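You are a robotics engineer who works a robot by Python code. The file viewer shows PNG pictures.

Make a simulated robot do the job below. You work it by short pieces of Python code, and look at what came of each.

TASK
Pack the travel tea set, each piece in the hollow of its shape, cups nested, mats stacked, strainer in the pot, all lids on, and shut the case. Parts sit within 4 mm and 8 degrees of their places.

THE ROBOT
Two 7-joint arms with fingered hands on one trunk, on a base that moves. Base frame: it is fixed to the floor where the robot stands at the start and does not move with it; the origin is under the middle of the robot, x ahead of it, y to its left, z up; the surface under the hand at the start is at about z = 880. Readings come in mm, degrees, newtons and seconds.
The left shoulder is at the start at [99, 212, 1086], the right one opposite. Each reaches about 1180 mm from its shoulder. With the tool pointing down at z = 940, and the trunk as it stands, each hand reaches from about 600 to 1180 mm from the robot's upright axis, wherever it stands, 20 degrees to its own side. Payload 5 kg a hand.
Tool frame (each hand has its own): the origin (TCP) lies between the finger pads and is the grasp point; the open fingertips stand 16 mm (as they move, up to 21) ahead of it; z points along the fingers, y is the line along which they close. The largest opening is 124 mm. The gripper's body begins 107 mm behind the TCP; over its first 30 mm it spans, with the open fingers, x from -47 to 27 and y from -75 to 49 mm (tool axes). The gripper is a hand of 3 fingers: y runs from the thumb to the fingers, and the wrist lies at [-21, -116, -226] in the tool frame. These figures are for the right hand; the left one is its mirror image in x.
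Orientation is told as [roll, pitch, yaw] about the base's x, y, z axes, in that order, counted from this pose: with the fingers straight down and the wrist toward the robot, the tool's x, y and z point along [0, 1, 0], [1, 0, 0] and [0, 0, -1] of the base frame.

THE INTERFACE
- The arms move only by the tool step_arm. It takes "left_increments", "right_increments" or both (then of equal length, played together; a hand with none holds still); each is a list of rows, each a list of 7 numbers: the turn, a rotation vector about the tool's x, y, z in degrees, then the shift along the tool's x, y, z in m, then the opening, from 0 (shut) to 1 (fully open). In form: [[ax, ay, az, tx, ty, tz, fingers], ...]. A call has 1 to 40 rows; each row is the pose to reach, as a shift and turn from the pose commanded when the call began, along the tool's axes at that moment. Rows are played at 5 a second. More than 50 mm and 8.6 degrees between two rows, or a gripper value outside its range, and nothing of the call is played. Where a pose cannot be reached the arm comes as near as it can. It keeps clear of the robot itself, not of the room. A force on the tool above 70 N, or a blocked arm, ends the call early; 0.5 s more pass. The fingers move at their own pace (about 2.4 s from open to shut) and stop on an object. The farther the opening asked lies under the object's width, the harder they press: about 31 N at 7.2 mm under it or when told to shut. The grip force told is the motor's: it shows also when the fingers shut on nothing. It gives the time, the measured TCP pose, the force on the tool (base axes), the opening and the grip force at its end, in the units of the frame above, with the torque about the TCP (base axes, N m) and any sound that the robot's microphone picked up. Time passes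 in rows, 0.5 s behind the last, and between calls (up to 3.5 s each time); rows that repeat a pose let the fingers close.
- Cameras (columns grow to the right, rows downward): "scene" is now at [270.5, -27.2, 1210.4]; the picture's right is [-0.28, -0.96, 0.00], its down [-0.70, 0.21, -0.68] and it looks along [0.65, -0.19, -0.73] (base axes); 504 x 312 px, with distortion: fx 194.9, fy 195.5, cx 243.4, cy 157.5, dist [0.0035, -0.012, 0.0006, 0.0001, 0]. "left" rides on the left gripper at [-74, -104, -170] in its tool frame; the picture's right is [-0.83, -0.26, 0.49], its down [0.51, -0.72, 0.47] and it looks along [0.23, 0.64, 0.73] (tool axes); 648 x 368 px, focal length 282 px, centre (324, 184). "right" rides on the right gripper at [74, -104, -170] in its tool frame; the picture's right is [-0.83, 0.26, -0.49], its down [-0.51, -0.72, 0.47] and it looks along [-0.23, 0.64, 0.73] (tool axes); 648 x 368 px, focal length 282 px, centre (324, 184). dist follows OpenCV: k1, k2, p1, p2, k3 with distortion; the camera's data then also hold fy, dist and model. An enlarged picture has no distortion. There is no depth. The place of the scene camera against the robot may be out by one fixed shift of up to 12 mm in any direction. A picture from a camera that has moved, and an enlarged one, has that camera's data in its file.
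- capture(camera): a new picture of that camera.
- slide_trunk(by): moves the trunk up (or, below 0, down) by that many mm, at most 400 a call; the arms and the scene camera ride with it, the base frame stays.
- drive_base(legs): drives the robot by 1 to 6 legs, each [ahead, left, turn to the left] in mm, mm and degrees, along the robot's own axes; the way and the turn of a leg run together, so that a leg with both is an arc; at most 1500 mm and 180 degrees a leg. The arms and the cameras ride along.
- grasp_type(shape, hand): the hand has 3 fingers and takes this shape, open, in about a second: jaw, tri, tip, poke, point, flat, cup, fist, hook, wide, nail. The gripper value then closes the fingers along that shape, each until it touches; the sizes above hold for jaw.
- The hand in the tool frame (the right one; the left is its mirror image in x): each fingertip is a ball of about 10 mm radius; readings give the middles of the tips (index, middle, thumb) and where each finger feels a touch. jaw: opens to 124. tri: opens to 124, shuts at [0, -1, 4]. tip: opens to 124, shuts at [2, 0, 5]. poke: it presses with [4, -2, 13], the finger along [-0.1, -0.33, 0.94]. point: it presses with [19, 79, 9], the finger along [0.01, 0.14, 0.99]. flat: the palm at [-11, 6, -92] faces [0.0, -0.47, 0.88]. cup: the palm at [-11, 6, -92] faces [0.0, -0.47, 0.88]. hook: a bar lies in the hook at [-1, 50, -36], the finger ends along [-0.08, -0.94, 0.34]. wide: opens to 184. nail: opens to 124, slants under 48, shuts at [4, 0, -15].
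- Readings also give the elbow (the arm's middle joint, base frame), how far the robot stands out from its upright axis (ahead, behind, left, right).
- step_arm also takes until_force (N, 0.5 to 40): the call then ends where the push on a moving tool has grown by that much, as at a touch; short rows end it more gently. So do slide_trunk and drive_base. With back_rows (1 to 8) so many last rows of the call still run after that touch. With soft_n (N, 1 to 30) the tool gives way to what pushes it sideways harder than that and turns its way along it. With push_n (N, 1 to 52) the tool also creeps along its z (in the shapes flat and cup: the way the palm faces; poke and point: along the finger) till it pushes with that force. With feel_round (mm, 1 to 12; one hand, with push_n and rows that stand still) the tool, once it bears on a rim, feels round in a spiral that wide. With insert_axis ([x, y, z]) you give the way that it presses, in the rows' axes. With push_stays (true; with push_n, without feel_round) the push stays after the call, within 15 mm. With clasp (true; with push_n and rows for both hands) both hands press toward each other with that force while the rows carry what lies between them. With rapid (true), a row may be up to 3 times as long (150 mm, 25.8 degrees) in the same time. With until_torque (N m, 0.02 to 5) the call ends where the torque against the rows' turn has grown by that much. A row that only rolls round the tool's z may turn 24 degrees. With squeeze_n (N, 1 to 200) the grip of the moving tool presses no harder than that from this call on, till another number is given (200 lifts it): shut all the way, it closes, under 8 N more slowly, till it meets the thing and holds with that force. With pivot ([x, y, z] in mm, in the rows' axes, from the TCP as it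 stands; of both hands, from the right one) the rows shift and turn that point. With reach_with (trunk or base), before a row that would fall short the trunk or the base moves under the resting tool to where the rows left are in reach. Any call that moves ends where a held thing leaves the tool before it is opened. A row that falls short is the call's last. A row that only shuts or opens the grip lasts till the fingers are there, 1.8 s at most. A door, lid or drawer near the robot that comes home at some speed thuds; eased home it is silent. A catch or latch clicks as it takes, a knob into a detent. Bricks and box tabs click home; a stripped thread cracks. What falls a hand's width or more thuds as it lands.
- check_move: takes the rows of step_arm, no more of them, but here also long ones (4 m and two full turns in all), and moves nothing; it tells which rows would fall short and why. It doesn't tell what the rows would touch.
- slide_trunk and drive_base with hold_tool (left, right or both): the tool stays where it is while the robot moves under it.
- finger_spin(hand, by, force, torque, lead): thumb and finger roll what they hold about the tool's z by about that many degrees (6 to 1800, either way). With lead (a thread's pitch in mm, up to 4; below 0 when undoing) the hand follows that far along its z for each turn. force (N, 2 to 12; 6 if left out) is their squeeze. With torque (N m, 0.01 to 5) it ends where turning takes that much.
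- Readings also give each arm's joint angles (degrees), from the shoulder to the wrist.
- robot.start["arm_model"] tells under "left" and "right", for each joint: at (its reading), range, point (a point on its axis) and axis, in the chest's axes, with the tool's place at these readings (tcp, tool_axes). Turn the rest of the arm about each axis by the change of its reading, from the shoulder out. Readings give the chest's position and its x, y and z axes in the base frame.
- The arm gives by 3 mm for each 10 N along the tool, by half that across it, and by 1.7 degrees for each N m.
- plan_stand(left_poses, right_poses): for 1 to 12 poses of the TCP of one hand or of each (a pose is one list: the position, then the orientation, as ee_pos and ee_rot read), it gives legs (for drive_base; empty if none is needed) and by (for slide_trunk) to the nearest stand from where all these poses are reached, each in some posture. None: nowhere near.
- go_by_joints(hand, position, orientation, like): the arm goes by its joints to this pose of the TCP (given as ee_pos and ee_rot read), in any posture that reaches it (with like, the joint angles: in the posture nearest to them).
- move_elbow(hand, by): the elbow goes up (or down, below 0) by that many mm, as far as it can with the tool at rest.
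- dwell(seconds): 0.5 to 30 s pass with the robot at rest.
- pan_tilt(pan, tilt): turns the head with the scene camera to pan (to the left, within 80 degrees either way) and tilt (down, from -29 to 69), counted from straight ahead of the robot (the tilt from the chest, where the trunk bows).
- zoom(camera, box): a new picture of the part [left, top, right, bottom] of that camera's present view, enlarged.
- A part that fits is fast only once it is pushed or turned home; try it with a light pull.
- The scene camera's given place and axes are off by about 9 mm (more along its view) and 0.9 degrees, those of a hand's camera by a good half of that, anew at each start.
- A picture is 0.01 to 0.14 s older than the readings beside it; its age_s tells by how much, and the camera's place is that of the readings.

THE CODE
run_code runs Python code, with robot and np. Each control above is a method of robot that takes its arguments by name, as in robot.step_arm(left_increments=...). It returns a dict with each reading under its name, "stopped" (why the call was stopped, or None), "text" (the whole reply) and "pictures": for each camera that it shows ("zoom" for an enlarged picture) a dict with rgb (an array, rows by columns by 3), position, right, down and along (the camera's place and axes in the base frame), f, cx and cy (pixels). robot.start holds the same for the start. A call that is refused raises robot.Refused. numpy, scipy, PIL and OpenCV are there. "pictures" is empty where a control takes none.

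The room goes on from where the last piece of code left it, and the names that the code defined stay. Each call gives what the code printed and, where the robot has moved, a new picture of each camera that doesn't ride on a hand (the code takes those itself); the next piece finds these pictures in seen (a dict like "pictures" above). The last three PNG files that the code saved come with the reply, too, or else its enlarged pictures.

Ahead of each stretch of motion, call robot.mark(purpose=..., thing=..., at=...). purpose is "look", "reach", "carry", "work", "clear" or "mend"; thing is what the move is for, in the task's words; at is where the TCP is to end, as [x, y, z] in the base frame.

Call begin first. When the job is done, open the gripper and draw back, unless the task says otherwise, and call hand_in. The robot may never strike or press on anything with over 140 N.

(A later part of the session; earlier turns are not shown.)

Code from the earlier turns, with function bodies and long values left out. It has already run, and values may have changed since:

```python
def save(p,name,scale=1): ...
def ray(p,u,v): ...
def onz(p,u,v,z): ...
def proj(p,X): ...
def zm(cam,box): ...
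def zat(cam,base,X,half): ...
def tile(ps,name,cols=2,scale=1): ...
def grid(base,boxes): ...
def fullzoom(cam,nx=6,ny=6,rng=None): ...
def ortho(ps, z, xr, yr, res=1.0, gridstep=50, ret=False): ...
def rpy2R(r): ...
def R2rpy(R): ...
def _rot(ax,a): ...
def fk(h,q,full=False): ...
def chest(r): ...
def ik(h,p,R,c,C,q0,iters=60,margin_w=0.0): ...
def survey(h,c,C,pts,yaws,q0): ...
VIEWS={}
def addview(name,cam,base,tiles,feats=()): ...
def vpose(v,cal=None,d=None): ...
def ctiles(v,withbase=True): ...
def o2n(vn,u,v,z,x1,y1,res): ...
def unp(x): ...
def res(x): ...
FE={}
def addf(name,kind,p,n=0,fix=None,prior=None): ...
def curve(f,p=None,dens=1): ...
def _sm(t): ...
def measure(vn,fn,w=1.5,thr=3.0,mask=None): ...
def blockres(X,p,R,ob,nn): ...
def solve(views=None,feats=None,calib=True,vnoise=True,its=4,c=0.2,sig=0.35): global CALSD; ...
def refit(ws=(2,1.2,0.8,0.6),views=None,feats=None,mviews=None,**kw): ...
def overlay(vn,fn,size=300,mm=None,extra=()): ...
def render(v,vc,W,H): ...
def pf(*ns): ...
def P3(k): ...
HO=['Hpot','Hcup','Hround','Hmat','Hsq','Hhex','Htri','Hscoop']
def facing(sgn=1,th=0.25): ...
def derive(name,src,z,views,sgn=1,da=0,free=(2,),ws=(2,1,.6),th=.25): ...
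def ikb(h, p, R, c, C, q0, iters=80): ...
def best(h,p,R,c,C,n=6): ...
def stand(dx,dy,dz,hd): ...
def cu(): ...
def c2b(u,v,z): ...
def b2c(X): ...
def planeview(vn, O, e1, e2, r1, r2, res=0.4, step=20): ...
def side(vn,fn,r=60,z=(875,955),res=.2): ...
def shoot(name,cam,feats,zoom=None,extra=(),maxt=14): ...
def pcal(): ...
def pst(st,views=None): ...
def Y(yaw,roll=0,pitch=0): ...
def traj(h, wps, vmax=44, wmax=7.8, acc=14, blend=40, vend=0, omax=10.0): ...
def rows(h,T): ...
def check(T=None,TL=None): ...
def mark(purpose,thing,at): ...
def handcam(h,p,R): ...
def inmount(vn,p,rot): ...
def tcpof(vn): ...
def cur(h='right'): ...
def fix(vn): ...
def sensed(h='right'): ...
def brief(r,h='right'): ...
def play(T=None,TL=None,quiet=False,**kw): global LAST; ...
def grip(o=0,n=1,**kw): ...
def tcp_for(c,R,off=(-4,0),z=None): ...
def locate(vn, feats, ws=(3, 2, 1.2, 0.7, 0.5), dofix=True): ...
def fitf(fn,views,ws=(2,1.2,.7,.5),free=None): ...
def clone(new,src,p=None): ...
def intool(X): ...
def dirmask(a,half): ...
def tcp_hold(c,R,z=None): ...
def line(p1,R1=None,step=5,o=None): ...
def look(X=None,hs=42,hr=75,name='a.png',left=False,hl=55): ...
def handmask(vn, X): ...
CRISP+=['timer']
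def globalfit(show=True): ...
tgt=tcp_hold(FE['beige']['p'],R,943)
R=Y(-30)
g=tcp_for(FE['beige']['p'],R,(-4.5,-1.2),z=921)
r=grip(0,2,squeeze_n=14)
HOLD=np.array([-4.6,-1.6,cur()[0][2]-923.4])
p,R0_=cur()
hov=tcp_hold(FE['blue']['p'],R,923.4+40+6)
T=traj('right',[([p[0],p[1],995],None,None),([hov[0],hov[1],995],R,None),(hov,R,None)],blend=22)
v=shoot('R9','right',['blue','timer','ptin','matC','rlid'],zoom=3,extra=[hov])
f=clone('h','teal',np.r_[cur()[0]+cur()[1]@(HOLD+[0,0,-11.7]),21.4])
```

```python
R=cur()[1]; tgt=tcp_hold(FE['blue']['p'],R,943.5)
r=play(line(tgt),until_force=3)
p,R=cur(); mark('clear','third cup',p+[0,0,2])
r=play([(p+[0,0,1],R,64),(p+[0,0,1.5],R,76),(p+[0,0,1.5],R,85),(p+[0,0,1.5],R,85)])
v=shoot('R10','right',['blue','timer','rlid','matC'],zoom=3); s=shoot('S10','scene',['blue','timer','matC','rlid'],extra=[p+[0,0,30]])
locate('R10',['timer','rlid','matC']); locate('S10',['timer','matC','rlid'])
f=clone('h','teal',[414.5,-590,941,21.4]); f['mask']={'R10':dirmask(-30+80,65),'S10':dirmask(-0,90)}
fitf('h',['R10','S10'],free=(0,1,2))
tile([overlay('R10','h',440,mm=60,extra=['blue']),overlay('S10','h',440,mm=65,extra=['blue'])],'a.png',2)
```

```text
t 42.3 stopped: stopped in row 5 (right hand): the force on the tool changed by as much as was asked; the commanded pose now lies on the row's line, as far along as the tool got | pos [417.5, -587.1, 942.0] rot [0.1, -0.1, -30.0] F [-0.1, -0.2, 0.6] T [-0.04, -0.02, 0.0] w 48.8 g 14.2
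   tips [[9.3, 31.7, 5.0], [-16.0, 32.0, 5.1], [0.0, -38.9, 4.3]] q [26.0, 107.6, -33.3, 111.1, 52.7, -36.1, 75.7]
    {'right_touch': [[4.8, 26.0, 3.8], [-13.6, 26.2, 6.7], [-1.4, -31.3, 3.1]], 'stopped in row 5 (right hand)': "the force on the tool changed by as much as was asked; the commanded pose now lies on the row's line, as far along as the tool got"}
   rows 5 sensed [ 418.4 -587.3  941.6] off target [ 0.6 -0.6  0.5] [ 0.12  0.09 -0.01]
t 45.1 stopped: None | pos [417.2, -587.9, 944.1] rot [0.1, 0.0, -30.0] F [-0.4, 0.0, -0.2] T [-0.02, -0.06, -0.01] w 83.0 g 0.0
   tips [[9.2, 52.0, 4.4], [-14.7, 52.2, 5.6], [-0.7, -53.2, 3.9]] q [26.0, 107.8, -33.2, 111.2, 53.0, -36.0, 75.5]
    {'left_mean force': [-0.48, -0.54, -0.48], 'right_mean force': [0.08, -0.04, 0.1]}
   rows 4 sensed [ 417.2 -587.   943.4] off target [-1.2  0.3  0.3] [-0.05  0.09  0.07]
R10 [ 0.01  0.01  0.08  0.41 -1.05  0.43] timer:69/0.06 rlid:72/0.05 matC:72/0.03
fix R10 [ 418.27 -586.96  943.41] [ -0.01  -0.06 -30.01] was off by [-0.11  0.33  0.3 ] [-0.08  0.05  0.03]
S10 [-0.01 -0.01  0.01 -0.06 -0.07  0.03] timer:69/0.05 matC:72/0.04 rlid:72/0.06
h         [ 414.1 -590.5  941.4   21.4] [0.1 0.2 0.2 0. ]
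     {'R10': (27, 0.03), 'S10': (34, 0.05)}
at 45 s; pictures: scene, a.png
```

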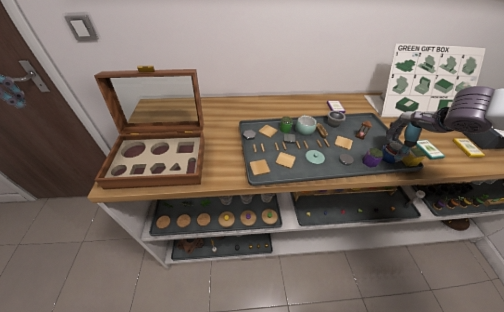

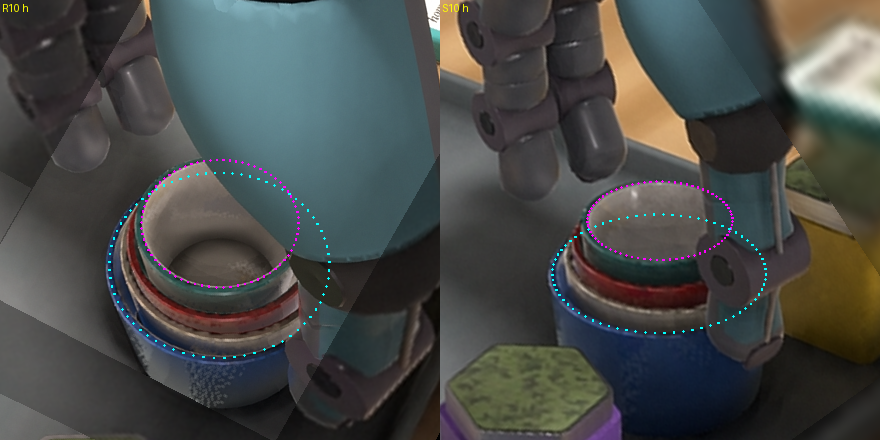

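```python
R=Y(-30); g=tcp_for(FE['blue']['p'],R,(-4.3,-1.4),z=922)
mark('reach','nested cups',g)
play(traj('right',[(g,R,None)],acc=8),quiet=True)
r=grip(0,2,squeeze_n=18)
v=shoot('R11','right',['blue','timer','rlid','matC'],zoom=3); locate('R11',['timer','rlid','matC'])
f=clone('h','blue'); f['mask']={'*':dirmask(-30+105,45)}; fitf('h',['R11'],free=(0,1),ws=(.8,.5))
HOLD=intool(FE['h']['p']); print(HOLD)
tile([overlay('R11','h',440,mm=60)],'a.png',1)
p,_=cur(); R=Y(40); hov=tcp_hold(FE['Hcup']['p'],R,FE['Hcup']['p'][2]+40+5)
T=traj('right',[([p[0],p[1],1020],None,None),([560,-200,1030],Y(5),None),([hov[0],hov[1],1020],R,None),(hov,R,None)],blend=[40,200,45])
check(T)
```

```text
t 47.9 stopped: None | pos [416.4, -587.6, 921.0] rot [0.1, 0.0, -30.0] F [0.2, -0.2, -0.6] T [0.05, 0.0, -0.03] w 57.4 g 17.8
   tips [[8.2, 36.7, 4.5], [-16.3, 39.6, 4.8], [0.1, -40.1, 2.6]] q [25.9, 105.5, -34.0, 110.6, 50.1, -36.3, 76.7]
    {'left_mean force': [0.11, 0.08, 0.03], 'right_mean force': [0.0, 0.11, 0.1], 'right_touch': [[6.5, 31.5, 5.1], [-13.3, 32.0, 3.9], [-0.2, -32.5, 3.8]]}
   rows 2 sensed [ 416.2 -588.1  921.3] off target [-1.3 -1.3 -0.7] [ 0.06 -0.02 -0.02]
R11 [ 0.03 -0.06 -0.02 -1.39 -0.49 -0.74] timer:69/0.05 rlid:60/0.03 matC:72/0.02
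fix R11 [ 416.59 -586.64  921.52] [  0.08   0.03 -29.97] was off by [-0.89  0.21 -0.48] [ 0.09 -0.01  0.03]
h         [ 413.9 -589.3  923.4   31.9] [0.4 0.2 0.  0. ]
     {'R11': (18, 0.09)}
[-3.68807556 -0.99407587 -1.83545346]
26 rows: every row is in reach
right fingertips at the last pose, as now bent (base frame): [[670.0, 249.0, 940.0], [687.0, 232.0, 940.0], [616.0, 193.0, 942.0]]
at 48 s; pictures: scene, a.png
```

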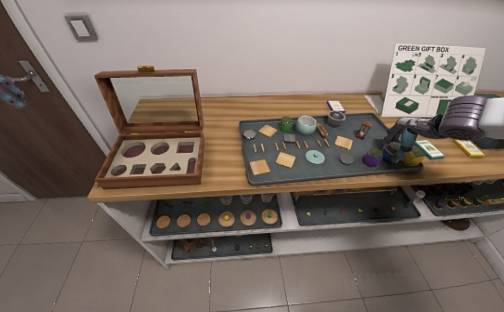

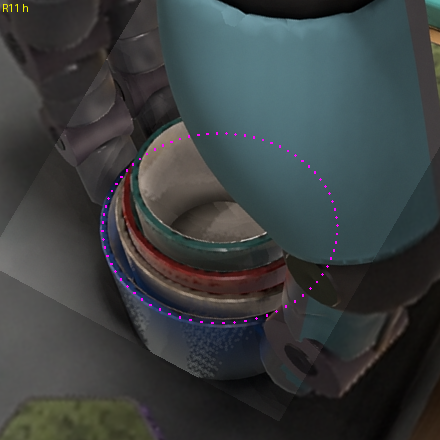

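```python
mark('carry','nested cups',hov-[0,0,24])
play(T)
def tri(n,extra=(),left=True,feats=None):
    X=[cur()[0]+[0,0,dz] for dz in(-35,0,25)]+list(extra); fs=feats or FREE
    v=shoot('R%d'%n,'right',fs,zoom=3,extra=X); s=shoot('S%d'%n,'scene',fs,extra=X)
    if left: shoot('L%d'%n,'left',fs,zoom=6,extra=X)
    return v['feats']
FREE=list(HO)
print(tri(12))
clone('h','blue',np.r_[cur()[0]+cur()[1]@HOLD,31.9])
tile([VIEWS['R12']['base'],VIEWS['L12']['base']]+[overlay(vn,'Hcup',420,mm=75,extra=['h']) for vn in('R12','S12','L12')],'a.png',2)
```

```text
t 54.4 stopped: None | pos [646.2, 217.5, 945.0] rot [-0.4, 0.1, 40.1] F [0.6, -0.4, -2.3] T [0.02, 0.04, 0.0] w 55.6 g 18.0
   tips [[9.1, 35.8, 5.6], [-16.3, 38.4, 5.2], [0.0, -40.4, 3.5]] q [79.9, 13.0, -55.7, 87.2, 42.8, -74.7, 17.0]
    {'right_touch': [[7.0, 30.1, 4.3], [-12.5, 32.0, 3.8], [-0.2, -32.1, 2.9]]}
   rows 26 sensed [646.  217.8 945.1] off target [-1.4 -1.2 -3.3] [-0.36 -0.19  0.12]
['Hpot', 'Hcup', 'Hround', 'Hmat', 'Hsq', 'Hhex']
at 54 s; pictures: scene, a.png
```

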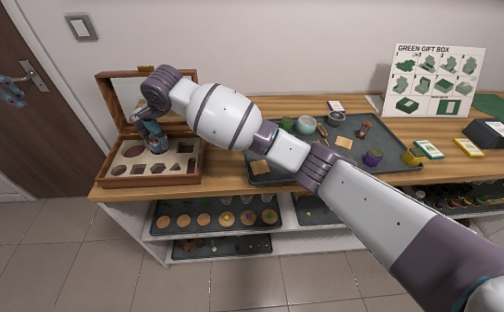

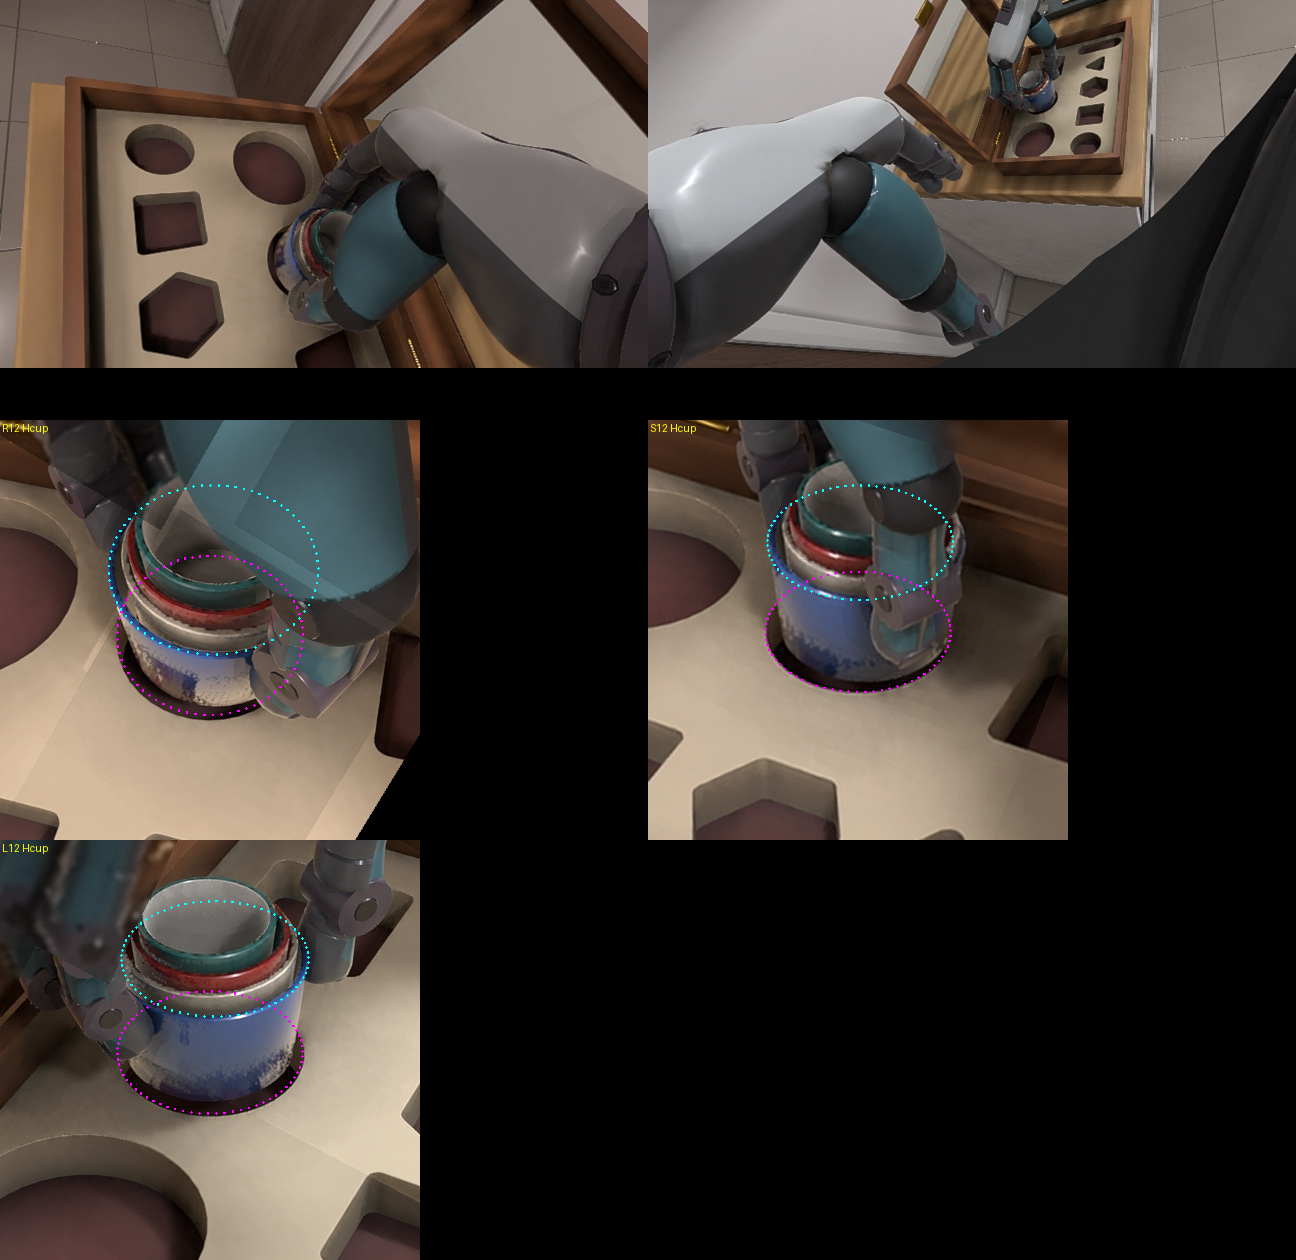

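```python
FE['Hscoop']['mask']={'S0':FE['Hscoop']['mask']['*'],'*':lambda X,N,p:(X[:,0]>520)|(p[1]>200)}
locate('R12',['Hpot','Hround','Hsq','Hhex']); locate('S12',['Hpot','Hround','Hsq','Hhex','Htri']); locate('L12',['Hpot','Hround','Hsq','Hhex','Htri','Hscoop'])
globalfit(); fix('R12'); pf('Hcup')
def seen_side(vn,half=60):
    return lambda X,N,p: facing(1,np.cos(np.radians(half)))(X,N,p)
c=cur()[0]+cur()[1]@HOLD
addf('hb','circ',[c[0],c[1],c[2]-40,31.3]); FE['hb']['mask']={'R12':dirmask(150,45),'S12':dirmask(170,45),'L12':dirmask(120,65)}
fitf('hb',['R12','S12','L12'],ws=(2,1.2,.7,.5))
clone('h','blue',np.r_[c,31.9]); FE['h']['mask']={'R12':dirmask(140,45),'S12':dirmask(150,40),'L12':dirmask(130,50)}
fitf('h',['R12','S12','L12'],free=(0,1,2),ws=(1,.7,.5))
tile([overlay(vn,'hb',420,mm=55,extra=['h','Hcup']) for vn in('R12','S12','L12')],'a.png',3)
```

```text
R12 [ 0.03  0.06 -0.02  1.15 -0.29  0.67] Hpot:72/0.03 Hround:72/0.02 Hsq:72/0.02 Hhex:78/0.02
fix R12 [647.49 217.79 945.45] [-0.45  0.03 40.13] was off by [1.45 0.01 0.4 ] [-0.   -0.08  0.01]
S12 [ 0.02 -0.01 -0.   -0.22  0.15  0.26] Hpot:72/0.10 Hround:72/0.05 Hsq:72/0.04 Hhex:78/0.04 Htri:69/0.03
L12 [ 0.06 -0.05  0.02 -0.17 -0.07  0.06] Hpot:63/0.09 Hround:59/0.05 Hsq:72/0.03 Hhex:78/0.02 Htri:69/0.02 Hscoop:64/0.08
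fix L12 [ 641.67  580.57 1131.92] [ -0.15  -0.19 -65.2 ] was off by [ 0.09 -0.18  0.34] [ 0.01  0.01 -0.15]
scene [-0.14  0.48 -0.28 -8.72 -0.75 12.83] [0. 0. 0. 0. 0. 0.]
left [ 0.39 -0.46 -0.01  8.1   4.13 -6.85] [0. 0. 0. 0. 0. 0.]
right [-0.04  0.04 -0.18  3.43 -2.48 -4.98] [0. 0. 0. 0. 0. 0.]
shift [ 5.48 -0.63 -5.08] [0. 0. 0.]
fix R12 [646.59 217.91 945.23] [-0.43  0.05 40.14] was off by [-0.9   0.12 -0.22] [-0.    0.03  0.01]
Hcup      [648.3 215.7 904.9  33.1] [0.4 0.4 1.6 0. ]
hb        [648.5 216.6 910.6  30.7] [0.3 0.4 0.3 0.4]
     {'R12': (10, 0.1), 'S12': (10, 0.82), 'L12': (26, 0.12)}
h         [648.4 214.4 946.9  31.9] [0.2 0.2 0.2 0. ]
     {'R12': (17, 0.12), 'S12': (16, 0.5), 'L12': (19, 0.12)}
at 54 s; pictures: a.png
```

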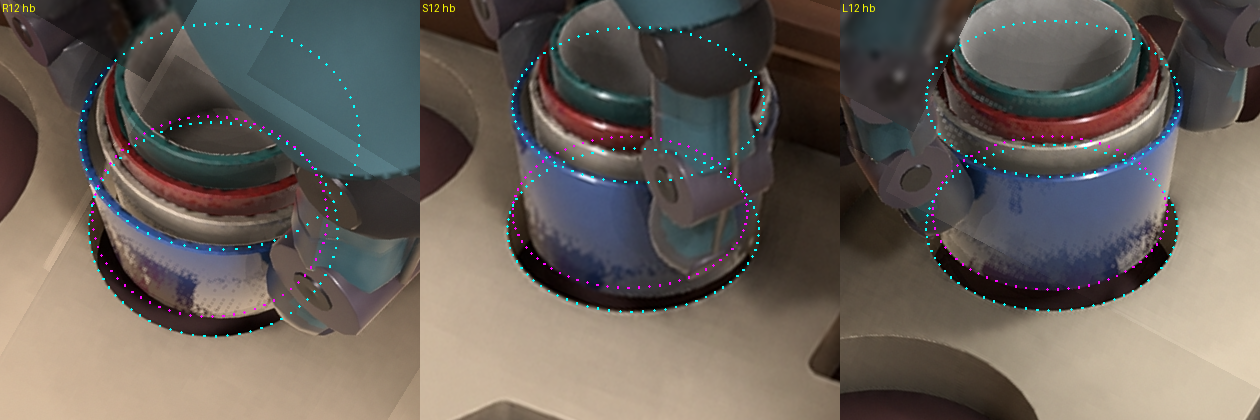

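```python
p,R=cur(); tgt=p+[0,0.8,-(946.9-926)-2]
r=play(line(tgt,step=4),until_force=5)
look(cur()[0]-[0,0,5],left=True)
```

```text
t 56.2 stopped: stopped in row 6 (right hand): the force on the tool changed by as much as was asked; the commanded pose now lies on the row's line, as far along as the tool got | pos [645.9, 219.5, 928.9] rot [-0.5, -0.2, 40.3] F [-1.8, 1.2, -2.0] T [0.05, -0.09, 0.11] w 55.5 g 17.5
   tips [[9.1, 35.8, 5.6], [-15.0, 37.6, 5.4], [1.3, -41.1, 4.8]] q [78.8, 12.8, -56.1, 86.6, 41.8, -73.3, 16.6]
    {'right_touch': [[7.0, 29.9, 3.4], [-12.0, 32.7, 4.0], [-0.1, -33.1, 2.7]], 'stopped in row 6 (right hand)': "the force on the tool changed by as much as was asked; the commanded pose now lies on the row's line, as far along as the tool got"}
   rows 6 sensed [646.4 220.1 928.6] off target [-0.1  1.4  6.3] [ 0.09 -0.28  0.12]
at 56 s; pictures: scene, a.png
```

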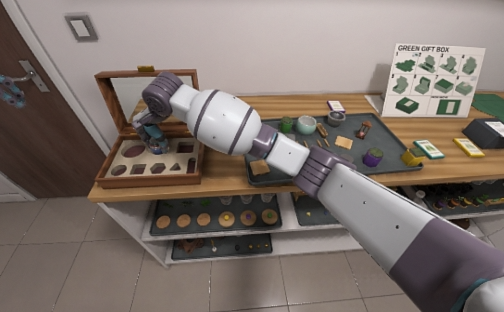

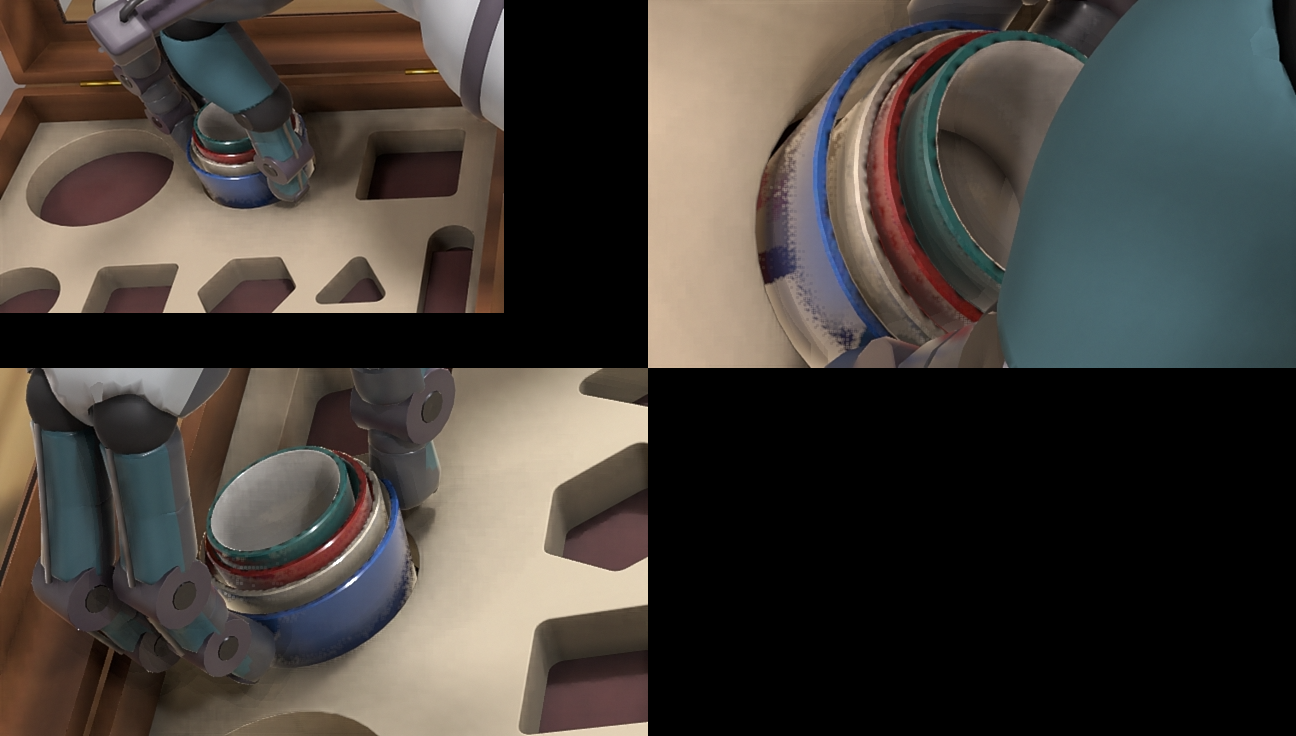

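```python
p,R=cur()
tri(13,extra=[p+R@[x,y,z] for x in(-20,20) for y in(-70,0,85) for z in(15,-40,-100)])
locate('R13',['Hpot','Hround','Hsq','Hhex']); locate('S13',['Hpot','Hround','Hsq','Hhex','Htri']); locate('L13',['Hpot','Hround','Hsq','Hhex','Htri','Hscoop'],dofix=False)
p,R=cur()
def toolview(vn,x,yr=(-90,110),zr=(-30,130),res=.3): p,R=tcpof('R'+vn[1:]); return planeview(vn,p+R[:,0]*x,R[:,1],-R[:,2],yr,zr,res,10)
tile([toolview('L13',19),toolview('S13',13),toolview('R13',19),toolview('R13',13)],'a.png',2)
for vn in('L13','S13','R13'): print(vn,intool(vpose(VIEWS[vn])[0]).round())
```

```text
R13 [ 0.03 -0.02 -0.02  0.05 -0.03 -0.86] Hpot:72/0.03 Hround:72/0.03 Hsq:72/0.01 Hhex:78/0.02
fix R13 [646.2  220.41 929.11] [-0.56 -0.23 40.28] was off by [-0.23  0.27  0.51] [ 0.   -0.02  0.02]
S13 [ 0.01 -0.   -0.   -0.15  0.03  0.22] Hpot:72/0.12 Hround:72/0.04 Hsq:72/0.05 Hhex:78/0.05 Htri:69/0.03
L13 [ 0.05 -0.03  0.01  0.   -0.03  0.14] Hpot:63/0.08 Hround:59/0.04 Hsq:72/0.02 Hhex:78/0.02 Htri:69/0.02 Hscoop:64/0.08
L13 [ 405.  184. -375.]
S13 [ 236. -536. -483.]
R13 [  73. -104. -177.]
at 56 s; pictures: a.png
```

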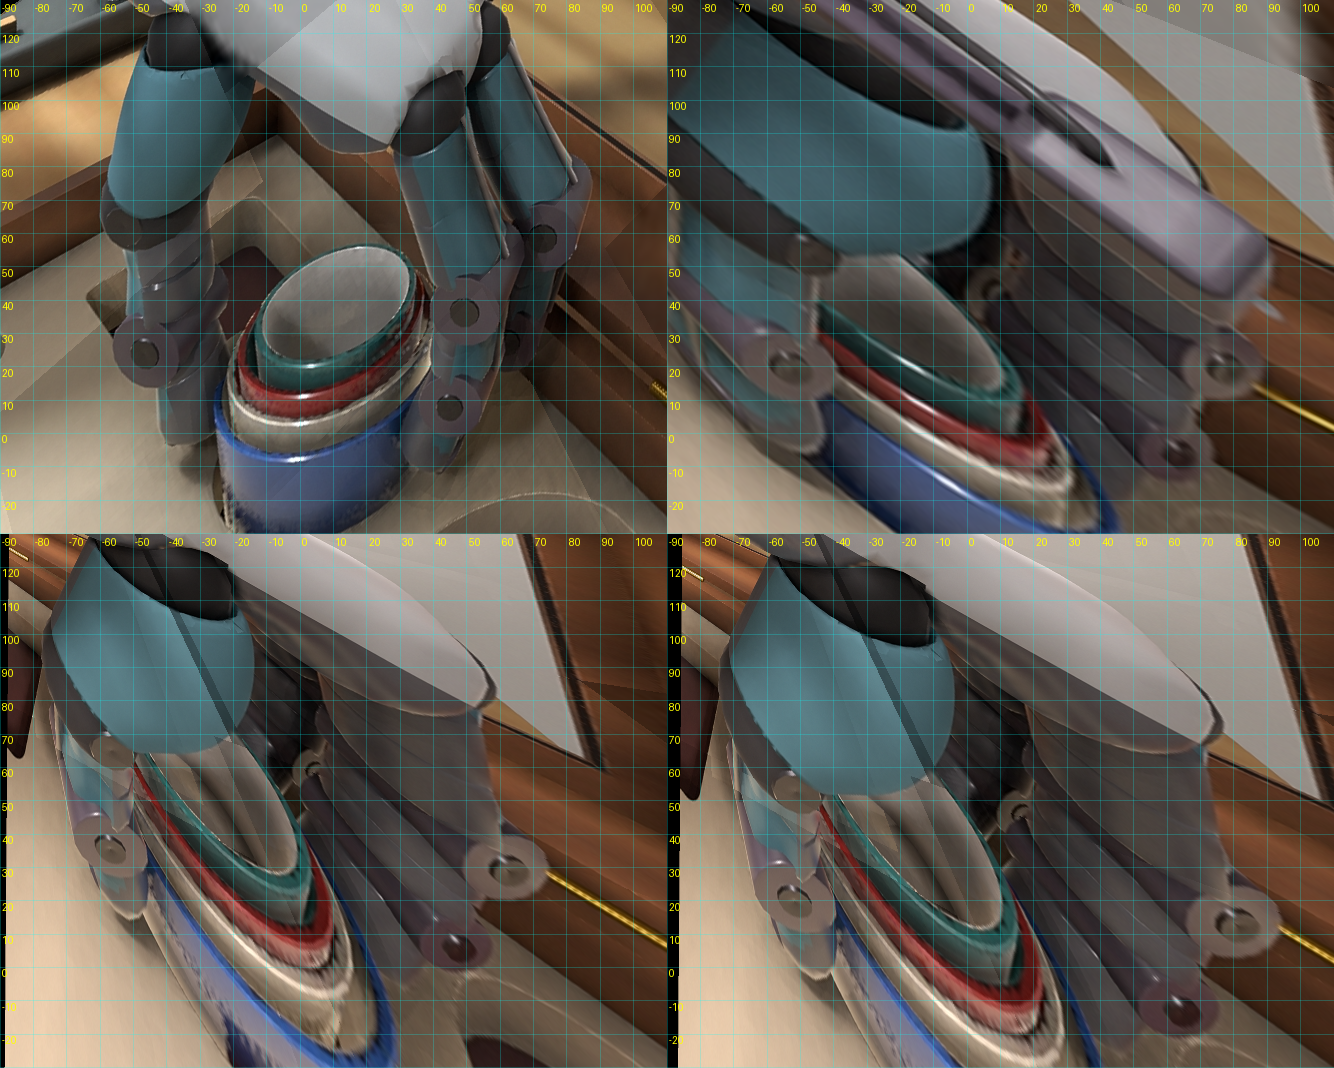

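```python
p,R=cur(); mark('clear','nested cups',p+[0,0,70]); y=R[:,1]
r=play([(p+[0,0,1.5]-0.5*y,R,62),(p+[0,0,2.5]-1.5*y,R,68),(p+[0,0,3]-2*y,R,72),(p+[0,0,6]-2*y,R,73),(p+[0,0,16]-2*y,R,74),(p+[0,0,36]-2*y,R,76),(p+[0,0,56]-2*y,R,80),(p+[0,0,66]-2*y,R,82)])
tri(14,extra=[FE['Hcup']['p'][:3]+[0,0,25]])
locate('R14',['Hpot','Hround','Hsq','Hhex']); locate('S14',['Hpot','Hround','Hsq','Hhex','Htri']); locate('L14',['Hpot','Hround','Hsq','Hhex','Htri','Hscoop'],dofix=False)
clone('h','teal',np.r_[FE['Hcup']['p'][:2],944,21.4]); fitf('h',['R14','L14'],free=(0,1,2),ws=(2,1,.7,.5))
clone('hb','blue',np.r_[FE['Hcup']['p'][:2],926,31.9])
tile([overlay(vn,'h',420,mm=55,extra=['hb']) for vn in('R14','S14','L14')],'a.png',3)
```

```text
t 58.8 stopped: None | pos [645.3, 218.2, 994.7] rot [-0.4, 0.0, 40.2] F [-1.1, 0.0, -0.2] T [-0.02, 0.02, -0.03] w 82.5 g 0.0
   tips [[7.6, 49.8, 5.0], [-16.0, 49.4, 4.9], [0.3, -52.9, 3.5]] q [82.5, 12.4, -53.8, 88.7, 44.3, -79.0, 17.6]
   rows 8 sensed [644.4 218.6 994.8] off target [-0.3 -0.5 -0.3] [-0.05  0.33 -0.17]
R14 [ 0.05  0.03 -0.06  0.42 -0.14 -0.07] Hpot:72/0.05 Hround:72/0.03 Hsq:72/0.02 Hhex:78/0.02
fix R14 [644.36 218.84 995.39] [-0.42  0.04 40.11] was off by [-0.32 -0.27  0.29] [-0.07  0.3  -0.17]
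S14 [-0.01 -0.02  0.06  0.26  0.23  0.03] Hpot:72/0.08 Hround:72/0.04 Hsq:72/0.05 Hhex:78/0.10 Htri:69/0.07
L14 [ 0.05 -0.02  0.01  0.07 -0.06 -0.02] Hpot:64/0.08 Hround:59/0.04 Hsq:72/0.03 Hhex:78/0.03 Htri:69/0.02 Hscoop:64/0.06
h         [648.1 215.1 943.2  21.4] [0.1 0.1 0.1 0. ]
     {'R14': (72, 0.06), 'L14': (70, 0.04)}
at 59 s; pictures: scene, a.png
```

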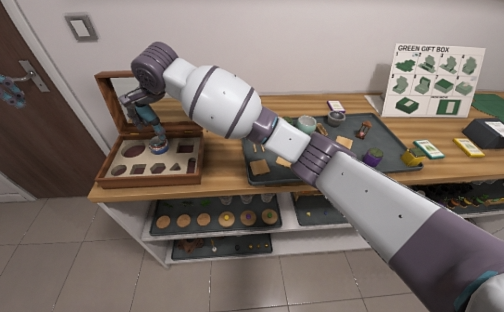

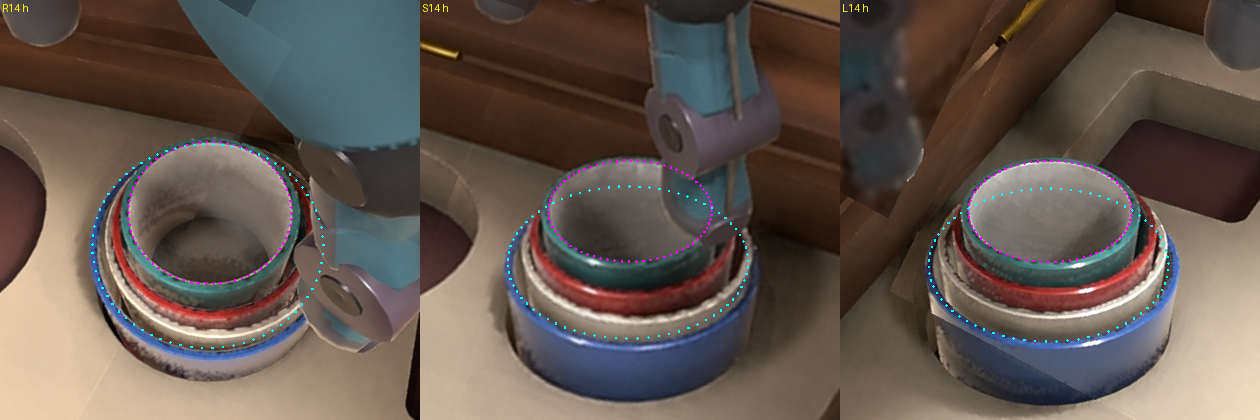

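```python
def finger_pts(ty,tz=5.):
    M=np.array([37.5,-91.]); best=None
    for fl in np.linspace(0,40,41):
        a=np.radians([0,fl,2.2*fl]); L=np.array([54,32,16.6]); e=np.array([-(L*np.sin(a)).sum(),(L*np.cos(a)).sum()]); d=np.array([ty,tz])-M
        err=abs(np.linalg.norm(e)-np.linalg.norm(d))
        if best is None or err<best[0]: best=(err,a+np.arctan2(-d[0],d[1])-np.arctan2(-e[0],e[1]))
    a=best[1]; P=M+np.cumsum(np.c_[-np.sin(a),np.cos(a)]*np.array([54,32,16.6])[:,None],0); return M,P[0],P[1],np.array([ty,tz]),a[2]
_hc={}
def handspheres(w,shape='jaw'):
    w=round(w)
    if (w,shape) in _hc: return _hc[w,shape]
    S=[]; ty=w/2+10
    M,PIP,DIP,TP,a=finger_pts(ty)
    for x in((8.5,-16) if shape=='jaw' else (4,)):
        for t in np.linspace(0,1,3): S.append([x,*(TP+(DIP-TP)*t),9])
        for dx in(-2.5,2.5): S.append([x+dx,*DIP,10]); S.append([x*1.15+dx,*PIP,12])
        S.append([x,*(DIP+PIP)/2,10])
        for t in(.3,.6,1): S.append([x*1.2,*(PIP+(M-PIP)*t),12])
        ax=np.array([-np.sin(a),np.cos(a)]); do=np.array([np.cos(a),np.sin(a)])
        for dx in(-4,4): S.append([x+dx,*(TP+8.5*ax+6*do),2])
    a=np.radians(np.clip(29-(ty-41)*.62,5,48)); TP=np.array([-ty,4.]); ax=np.array([np.sin(a),np.cos(a)]); do=np.array([-np.cos(a),np.sin(a)]); IP=TP-24*ax; MC=np.array([(IP[0]-50)/2,-55])
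    for t in np.linspace(0,1,4):
        for dx in(-1.5,1.5): S.append([dx,*(TP+(IP-TP)*t),9.3])
    for dx in(-3,3): S.append([dx,*IP,11.5]); S.append([dx*1.6,*(TP+11*ax+6.5*do),2])
    S+= [[0,*(IP+MC)/2,12],[0,*MC,15],[0,-45,-85,22],[-10,-35,-120,38],[-10,15,-115,34],[-15,-60,-165,48],[-21,-116,-226,60],[74,-104,-170,28],[35,-104,-175,22]]
    _hc[w,shape]=np.array(S); return _hc[w,shape]
def sdbox(P,lo,hi):
    q=np.maximum(np.array(lo)-P,P-np.array(hi)); return np.linalg.norm(np.maximum(q,0),axis=1)+np.minimum(q.max(1),0)
def sdprism(P,c,a,z0,z1,n=0,yaw=0,hl=0):
    d=P[:,:2]-np.array(c[:2])
    if n: th=np.radians(yaw)+2*np.pi*np.arange(n)/n; r=(d@np.c_[np.cos(th),np.sin(th)].T).max(1)-a
    else:
        if hl: e=np.array([np.cos(np.radians(yaw)),np.sin(np.radians(yaw))]); d=d-np.outer(np.clip(d@e,-hl,hl),e)
        r=np.linalg.norm(d,axis=1)-a
    q=np.c_[r,np.maximum(z0-P[:,2],P[:,2]-z1)]; return np.linalg.norm(np.maximum(q,0),axis=1)+np.minimum(q.max(1),0)
OBS={}
def setobs(k,c,a,z1,n=0,yaw=0,hl=0): OBS[k]=dict(c=np.array(c[:2]),a=a,z0=870,z1=z1,n=n,yaw=yaw,hl=hl)
for k,a,h in[('pot',40,51),('strainer',35.5,45),('gtin',23,52),('rlid',23.5,12),('potlid',34,20)]: setobs(k,FE[k]['p'],a,883.4+h)
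for k,a,h in[('ptin',22.6,52),('ytin',21,52),('timer',12.1,68),('hexlid',23.1,12),('sqlid',21.6,12)]+[(m,29,6) for m in('matA','matB','matC','matD')]: setobs(k,FE[k]['p'],a,883.4+h,FE[k]['n'],FE[k]['p'][4])
setobs('scoop',FE['scoop']['p'],12.2,901.4,0,-7,26); setobs('cups',FE['Hcup']['p'],34,926); setobs('cups2',FE['Hcup']['p'],30.4,932); setobs('cups3',FE['Hcup']['p'],25,943.5)
LIDA=100.; HINGE=(103.5,926.5); ZI=FE['Hcup']['p'][2]; ZW=ZI+20.5
def lidframe(Q,ang=None):
    a=np.radians(LIDA if ang is None else ang); du=Q[:,0]-HINGE[0]; dz=Q[:,2]-HINGE[1]
    return np.c_[-du*np.cos(a)+dz*np.sin(a),Q[:,1],du*np.sin(a)+dz*np.cos(a)]  # from hinge to front, v, height in the lid
def obsd(P,skip=()):
    Q=b2c(P); D={}
    D['insert']=sdbox(Q,[-105,-155,870],[105,155,ZI]); D['wallB']=sdbox(Q,[97,-155.5,870],[105,155.5,ZW]); D['wallF']=sdbox(Q,[-105,-155.5,870],[-97,155.5,ZW]); D['wallR']=sdbox(Q,[-105,-155.5,870],[105,-147.5,ZW]); D['wallL']=sdbox(Q,[-105,147.5,870],[105,155.5,ZW])
    L=lidframe(Q); D['lid']=np.min([sdbox(L,[0,-155.5,0],[8,155.5,45]),sdbox(L,[202,-155.5,0],[210,155.5,45]),sdbox(L,[0,147.5,0],[210,155.5,45]),sdbox(L,[0,-155.5,0],[210,-147.5,45]),sdbox(L,[0,-155.5,41],[210,155.5,45]),sdbox(L,[210,-28,5],[240,28,40])],axis=0)
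    D['tray']=P[:,2]-883.4
    for k,o in OBS.items(): D[k]=sdprism(P,**o)
    return {k:v for k,v in D.items() if k not in skip}
def clear(T,skip=(),shape='jaw',held=None,top=4,show=True):
    out={}
    for i,(p,R,w) in enumerate(T):
        S=handspheres(max(w,0) if held is None else held,shape); P=p+S[:,:3]@R.T
        for k,d in obsd(P,skip).items():
            d=d-S[:,3]; j=d.argmin()
            if k not in out or d[j]<out[k][0]: out[k]=(round(float(d[j]),1),i,S[j,:3].round().astype(int).tolist())
    o=sorted(out.items(),key=lambda a:a[1][0])[:top]
    if show: print('clear:',o)
    return o
# the case's inner walls, measured
addf('wall','rect',[607,226.5,925.5,97.2,-11,147.5]); FE['wall']['mask']={'*':lambda X,N,p:np.ones(len(X),bool)}
fitf('wall',['S2','S3','L2','S0'],ws=(2.5,1.5,1,.6)); CC=np.r_[FE['wall']['p'][:2],0]; ZW=FE['wall']['p'][2]
for k in HO: print(k,b2c(FE[k]['p'][:3]).round(1))
print(clear([(np.array([646.2,220.4,929.1]),rpy2R([-.56,-.23,40.28]),55.5)],skip=('cups','cups2','cups3')))
R=Y(-40); g=tcp_for(FE['pot']['p'],R,(-4,-1),z=929)
T=traj('right',[([590,90,1020],Y(20),90),([g[0],g[1],1015],R,98),([g[0],g[1],975],R,98)],blend=[80,25]); clear(T); check(T); clear([(g,R,98)],skip=('pot',))
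```

```text
wall      [603.2 224.5 927.2  96.9 -10.9 147.1] [0.1 0.  0.  0.  0.  0. ]
     {'S2': (94, 0.05), 'S3': (94, 0.06), 'L2': (96, 0.04), 'S0': (69, 0.06)}
Hpot [ 45.9  94.  904.9]
Hcup [ 46.   -0.  904.9]
Hround [-50.1 111.9 904.9]
Hmat [ 46.1 -92.1 904.9]
Hsq [-50.   49.8 904.9]
Hhex [-49.9 -14.2 904.9]
Htri [-49.8 -72.2 904.9]
Hscoop [ -47.8 -123.2  904.9]
clear: [('wallB', (3.7, 0, [-18, 49, -8])), ('insert', (5.2, 0, [5, -38, 17])), ('lid', (7.3, 0, [-18, 49, -8])), ('tray', (26.7, 0, [5, -38, 17]))]
[('wallB', (3.7, 0, [-18, 49, -8])), ('insert', (5.2, 0, [5, -38, 17])), ('lid', (7.3, 0, [-18, 49, -8])), ('tray', (26.7, 0, [5, -38, 17]))]
clear: [('lid', (26.3, 5, [6, 62, -10])), ('pot', (29.9, 17, [-5, -62, 16])), ('cups3', (40.1, 1, [12, 53, 15])), ('cups2', (49.4, 0, [4, 53, 15]))]
18 rows: every row is in reach
right fingertips at the last pose, as now bent (base frame): [[679.0, -383.0, 969.0], [664.0, -401.0, 969.0], [596.0, -324.0, 971.0]]
clear: [('sqlid', (20.7, 0, [5, -62, 16])), ('tray', (27.1, 0, [-5, -62, 16])), ('scoop', (29.7, 0, [-16, 59, 5])), ('gtin', (43.2, 0, [2, -59, 4]))]
at 59 s; pictures: scene
```

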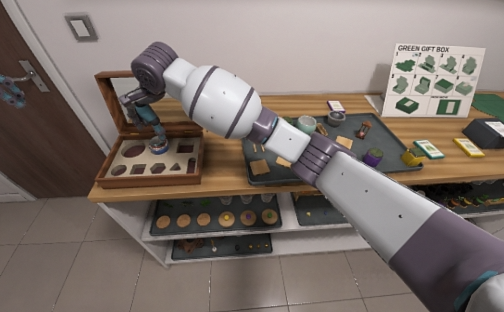

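```python
def finger_pts(ty,tz=5.,mid=False):
    M=np.array([47.6,-97.8] if mid else [37.5,-91.]); L=np.array([60.5,36.2,22] if mid else [54,32,16.6]); best=None
    for fl in np.linspace(0,50,51):
        a=np.radians([0,fl,2.18*fl]); e=np.array([-(L*np.sin(a)).sum(),(L*np.cos(a)).sum()]); d=np.array([ty,tz])-M
        err=abs(np.linalg.norm(e)-np.linalg.norm(d))
        if best is None or err<best[0]: best=(err,a+np.arctan2(-d[0],d[1])-np.arctan2(-e[0],e[1]))
    a=best[1]; P=M+np.cumsum(np.c_[-np.sin(a),np.cos(a)]*L[:,None],0); return M,P[0],P[1],np.array([ty,tz]),a[2]
_hc={}
def handspheres(w,shape='jaw'):
    w=round(w)
    if (w,shape) in _hc: return _hc[w,shape]
    S=[]; ty=w/2+10
    for x in((8.5,-16) if shape=='jaw' else (4,)):
        M,PIP,DIP,TP,a=finger_pts(ty,mid=x<0)
        for t in np.linspace(0,1,3): S.append([x,*(TP+(DIP-TP)*t),9])
        for dx in(-2.5,2.5): S.append([x+dx,*DIP,10]); S.append([x*1.05+dx,*PIP,12])
        S.append([x,*(DIP+PIP)/2,10])
        for t in(.3,.6,1): S.append([x*1.1,*(PIP+(M-PIP)*t),12])
        ax=np.array([-np.sin(a),np.cos(a)]); do=np.array([np.cos(a),np.sin(a)])
        for dx in(-4,4): S.append([x+dx,*(TP+8.5*ax+6*do),2])
    a=np.radians(np.clip(29-(ty-41)*.62,5,48)); TP=np.array([-ty,4.]); ax=np.array([np.sin(a),np.cos(a)]); do=np.array([-np.cos(a),np.sin(a)]); IP=TP-24*ax; MC=np.array([(IP[0]-50)/2,-55])
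    for t in np.linspace(0,1,4):
        for dx in(-1.5,1.5): S.append([dx,*(TP+(IP-TP)*t),9.3])
    for dx in(-3,3): S.append([dx,*IP,11.5]); S.append([dx*1.6,*(TP+11*ax+6.5*do),2])
    S+= [[0,*(IP+MC)/2,12],[0,*MC,15],[0,-45,-85,22],[-10,-35,-120,38],[-10,20,-115,36],[-15,-60,-165,48],[-21,-116,-226,60],[74,-104,-170,28],[35,-104,-175,22]]
    _hc[w,shape]=np.array(S); return _hc[w,shape]
HINGE=(104.5,ZW+.5)
def obsd(P,skip=()):
    Q=b2c(P); D={}
    D['insert']=sdbox(Q,[-105,-155,870],[105,155,ZI]); D['wallB']=sdbox(Q,[97,-155,870],[105,155,ZW]); D['wallF']=sdbox(Q,[-105,-155,870],[-97,155,ZW]); D['wallR']=sdbox(Q,[-105,-155,870],[105,-147,ZW]); D['wallL']=sdbox(Q,[-105,147,870],[105,155,ZW])
    L=lidframe(Q); D['lid']=np.min([sdbox(L,[0,-155,0],[8,155,45]),sdbox(L,[202,-155,0],[210,155,45]),sdbox(L,[0,147,0],[210,155,45]),sdbox(L,[0,-155,0],[210,-147,45]),sdbox(L,[0,-155,41],[210,155,45]),sdbox(L,[210,-28,5],[240,28,40])],axis=0)
    D['tray']=P[:,2]-883.4
    for k,o in OBS.items(): D[k]=sdprism(P,**o)
    return {k:v for k,v in D.items() if k not in skip}
clear([(np.array([646.2,220.4,929.1]),rpy2R([-.56,-.23,40.28]),55.5)],skip=('cups','cups2','cups3'))
for y in(-56,-40,34,45,55,65,79,100,120):
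    R=Y(y); print(y,end=' '); clear([(tcp_for(FE['Hpot']['p'],R,(-4,-1),z=934),R,w) for w in(66,80)],top=3)
R=Y(-40); g=tcp_for(FE['pot']['p'],R,(-4,-1),z=932)
T=traj('right',[([585,90,1020],Y(20),90),([g[0],g[1],1015],R,96),([g[0],g[1],972],R,96)],blend=[80,25]); clear(T); check(T); o=clear([(g,R,96)],skip=('pot',))
```

```text
clear: [('wallB', (-0.8, 0, [-18, 57, -6])), ('lid', (2.7, 0, [-18, 57, -6])), ('insert', (5.2, 0, [5, -38, 17])), ('tray', (26.7, 0, [5, -38, 17]))]
-56 clear: [('wallB', (-2.5, 1, [8, 50, 5])), ('lid', (0.8, 1, [11, 58, -9])), ('wallL', (5.4, 1, [2, -50, 4]))]
-40 clear: [('wallB', (-7.1, 1, [8, 50, 5])), ('lid', (-3.2, 1, [8, 54, -2])), ('insert', (10.3, 0, [-5, -44, 17]))]
34 clear: [('lid', (-3.5, 1, [-18, 68, -8])), ('wallB', (-2.2, 1, [-16, 50, 5])), ('wallL', (-0.7, 1, [8, 50, 5]))]
45 clear: [('wallL', (-4.9, 1, [8, 50, 5])), ('lid', (0.3, 1, [-19, 75, -44])), ('wallB', (2.3, 1, [-16, 59, -2]))]
55 clear: [('wallL', (-6.8, 1, [8, 50, 5])), ('wallB', (7.8, 1, [-18, 68, -8])), ('lid', (9.6, 1, [-18, 68, -8]))]
65 clear: [('wallL', (-7.1, 1, [8, 50, 5])), ('cups3', (6.2, 1, [-3, -60, -18])), ('cups', (6.5, 1, [-2, -50, 4]))]
79 clear: [('wallL', (-6.3, 1, [8, 50, 5])), ('cups3', (2.1, 1, [-3, -60, -18])), ('cups', (2.5, 1, [-2, -50, 4]))]
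100 clear: [('lid', (-14.3, 0, [-21, -116, -226])), ('wallL', (-6.9, 1, [-16, 50, 5])), ('cups', (5.2, 1, [2, -50, 4]))]
120 clear: [('lid', (-43.9, 0, [-21, -116, -226])), ('wallL', (-2.1, 1, [-16, 50, 5])), ('insert', (10.3, 0, [-5, -44, 17]))]
clear: [('lid', (20.0, 5, [-14, 77, -45])), ('pot', (26.3, 17, [-12, 56, 15])), ('cups3', (39.6, 0, [-12, 48, 15])), ('cups2', (49.2, 0, [-12, 48, 15]))]
18 rows: every row is in reach
right fingertips at the last pose, as now bent (base frame): [[679.0, -383.0, 966.0], [664.0, -401.0, 966.0], [596.0, -324.0, 968.0]]
clear: [('sqlid', (23.2, 0, [5, -61, 16])), ('scoop', (28.6, 0, [-20, 56, 15])), ('tray', (30.1, 0, [-5, -61, 16])), ('gtin', (42.8, 0, [2, -58, 4]))]
at 59 s; pictures: scene
```

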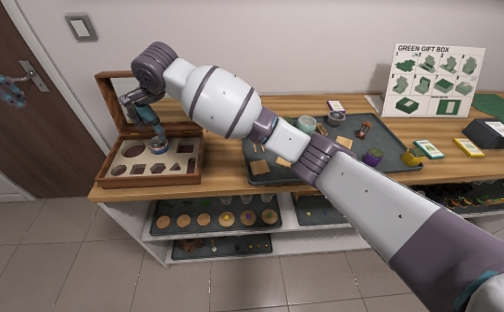

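```python
mark('reach','pot',g)
play(T)
def tray_view(n,target,scene=False):
    fs=[k for k in ONTRAY if np.linalg.norm(FE[k]['p'][:2]-cur()[0][:2])<260]
    v=shoot('R%d'%n,'right',fs,zoom=3,maxt=8); return v['feats']
ONTRAY=['matA','matB','matC','matD','hexlid','sqlid','rlid','potlid','pot','strainer','strin','gtin','ptin','ytin','timer','scoop']
fs=tray_view(15,'pot'); print(fs)
tile([VIEWS['R15']['base']]+[overlay('R15',k,300) for k in fs],'a.png',3)
```

```text
t 62.7 stopped: None | pos [636.1, -357.4, 971.5] rot [0.0, 0.1, -40.2] F [1.5, -1.2, -0.1] T [0.0, -0.05, -0.03] w 97.1 g 0.0
   tips [[8.9, 57.2, 5.1], [-15.8, 56.6, 5.5], [-0.1, -58.7, 4.2]] q [65.4, 49.6, -32.9, 100.1, 28.3, -95.1, 63.2]
   rows 18 sensed [ 635.9 -357.8  970.9] off target [ 0.2 -1.1 -1.1] [ 0.02  0.12 -0.18]
['matC', 'matD', 'sqlid', 'pot', 'strainer', 'strin', 'gtin', 'timer', 'scoop']
at 63 s; pictures: scene, a.png
```

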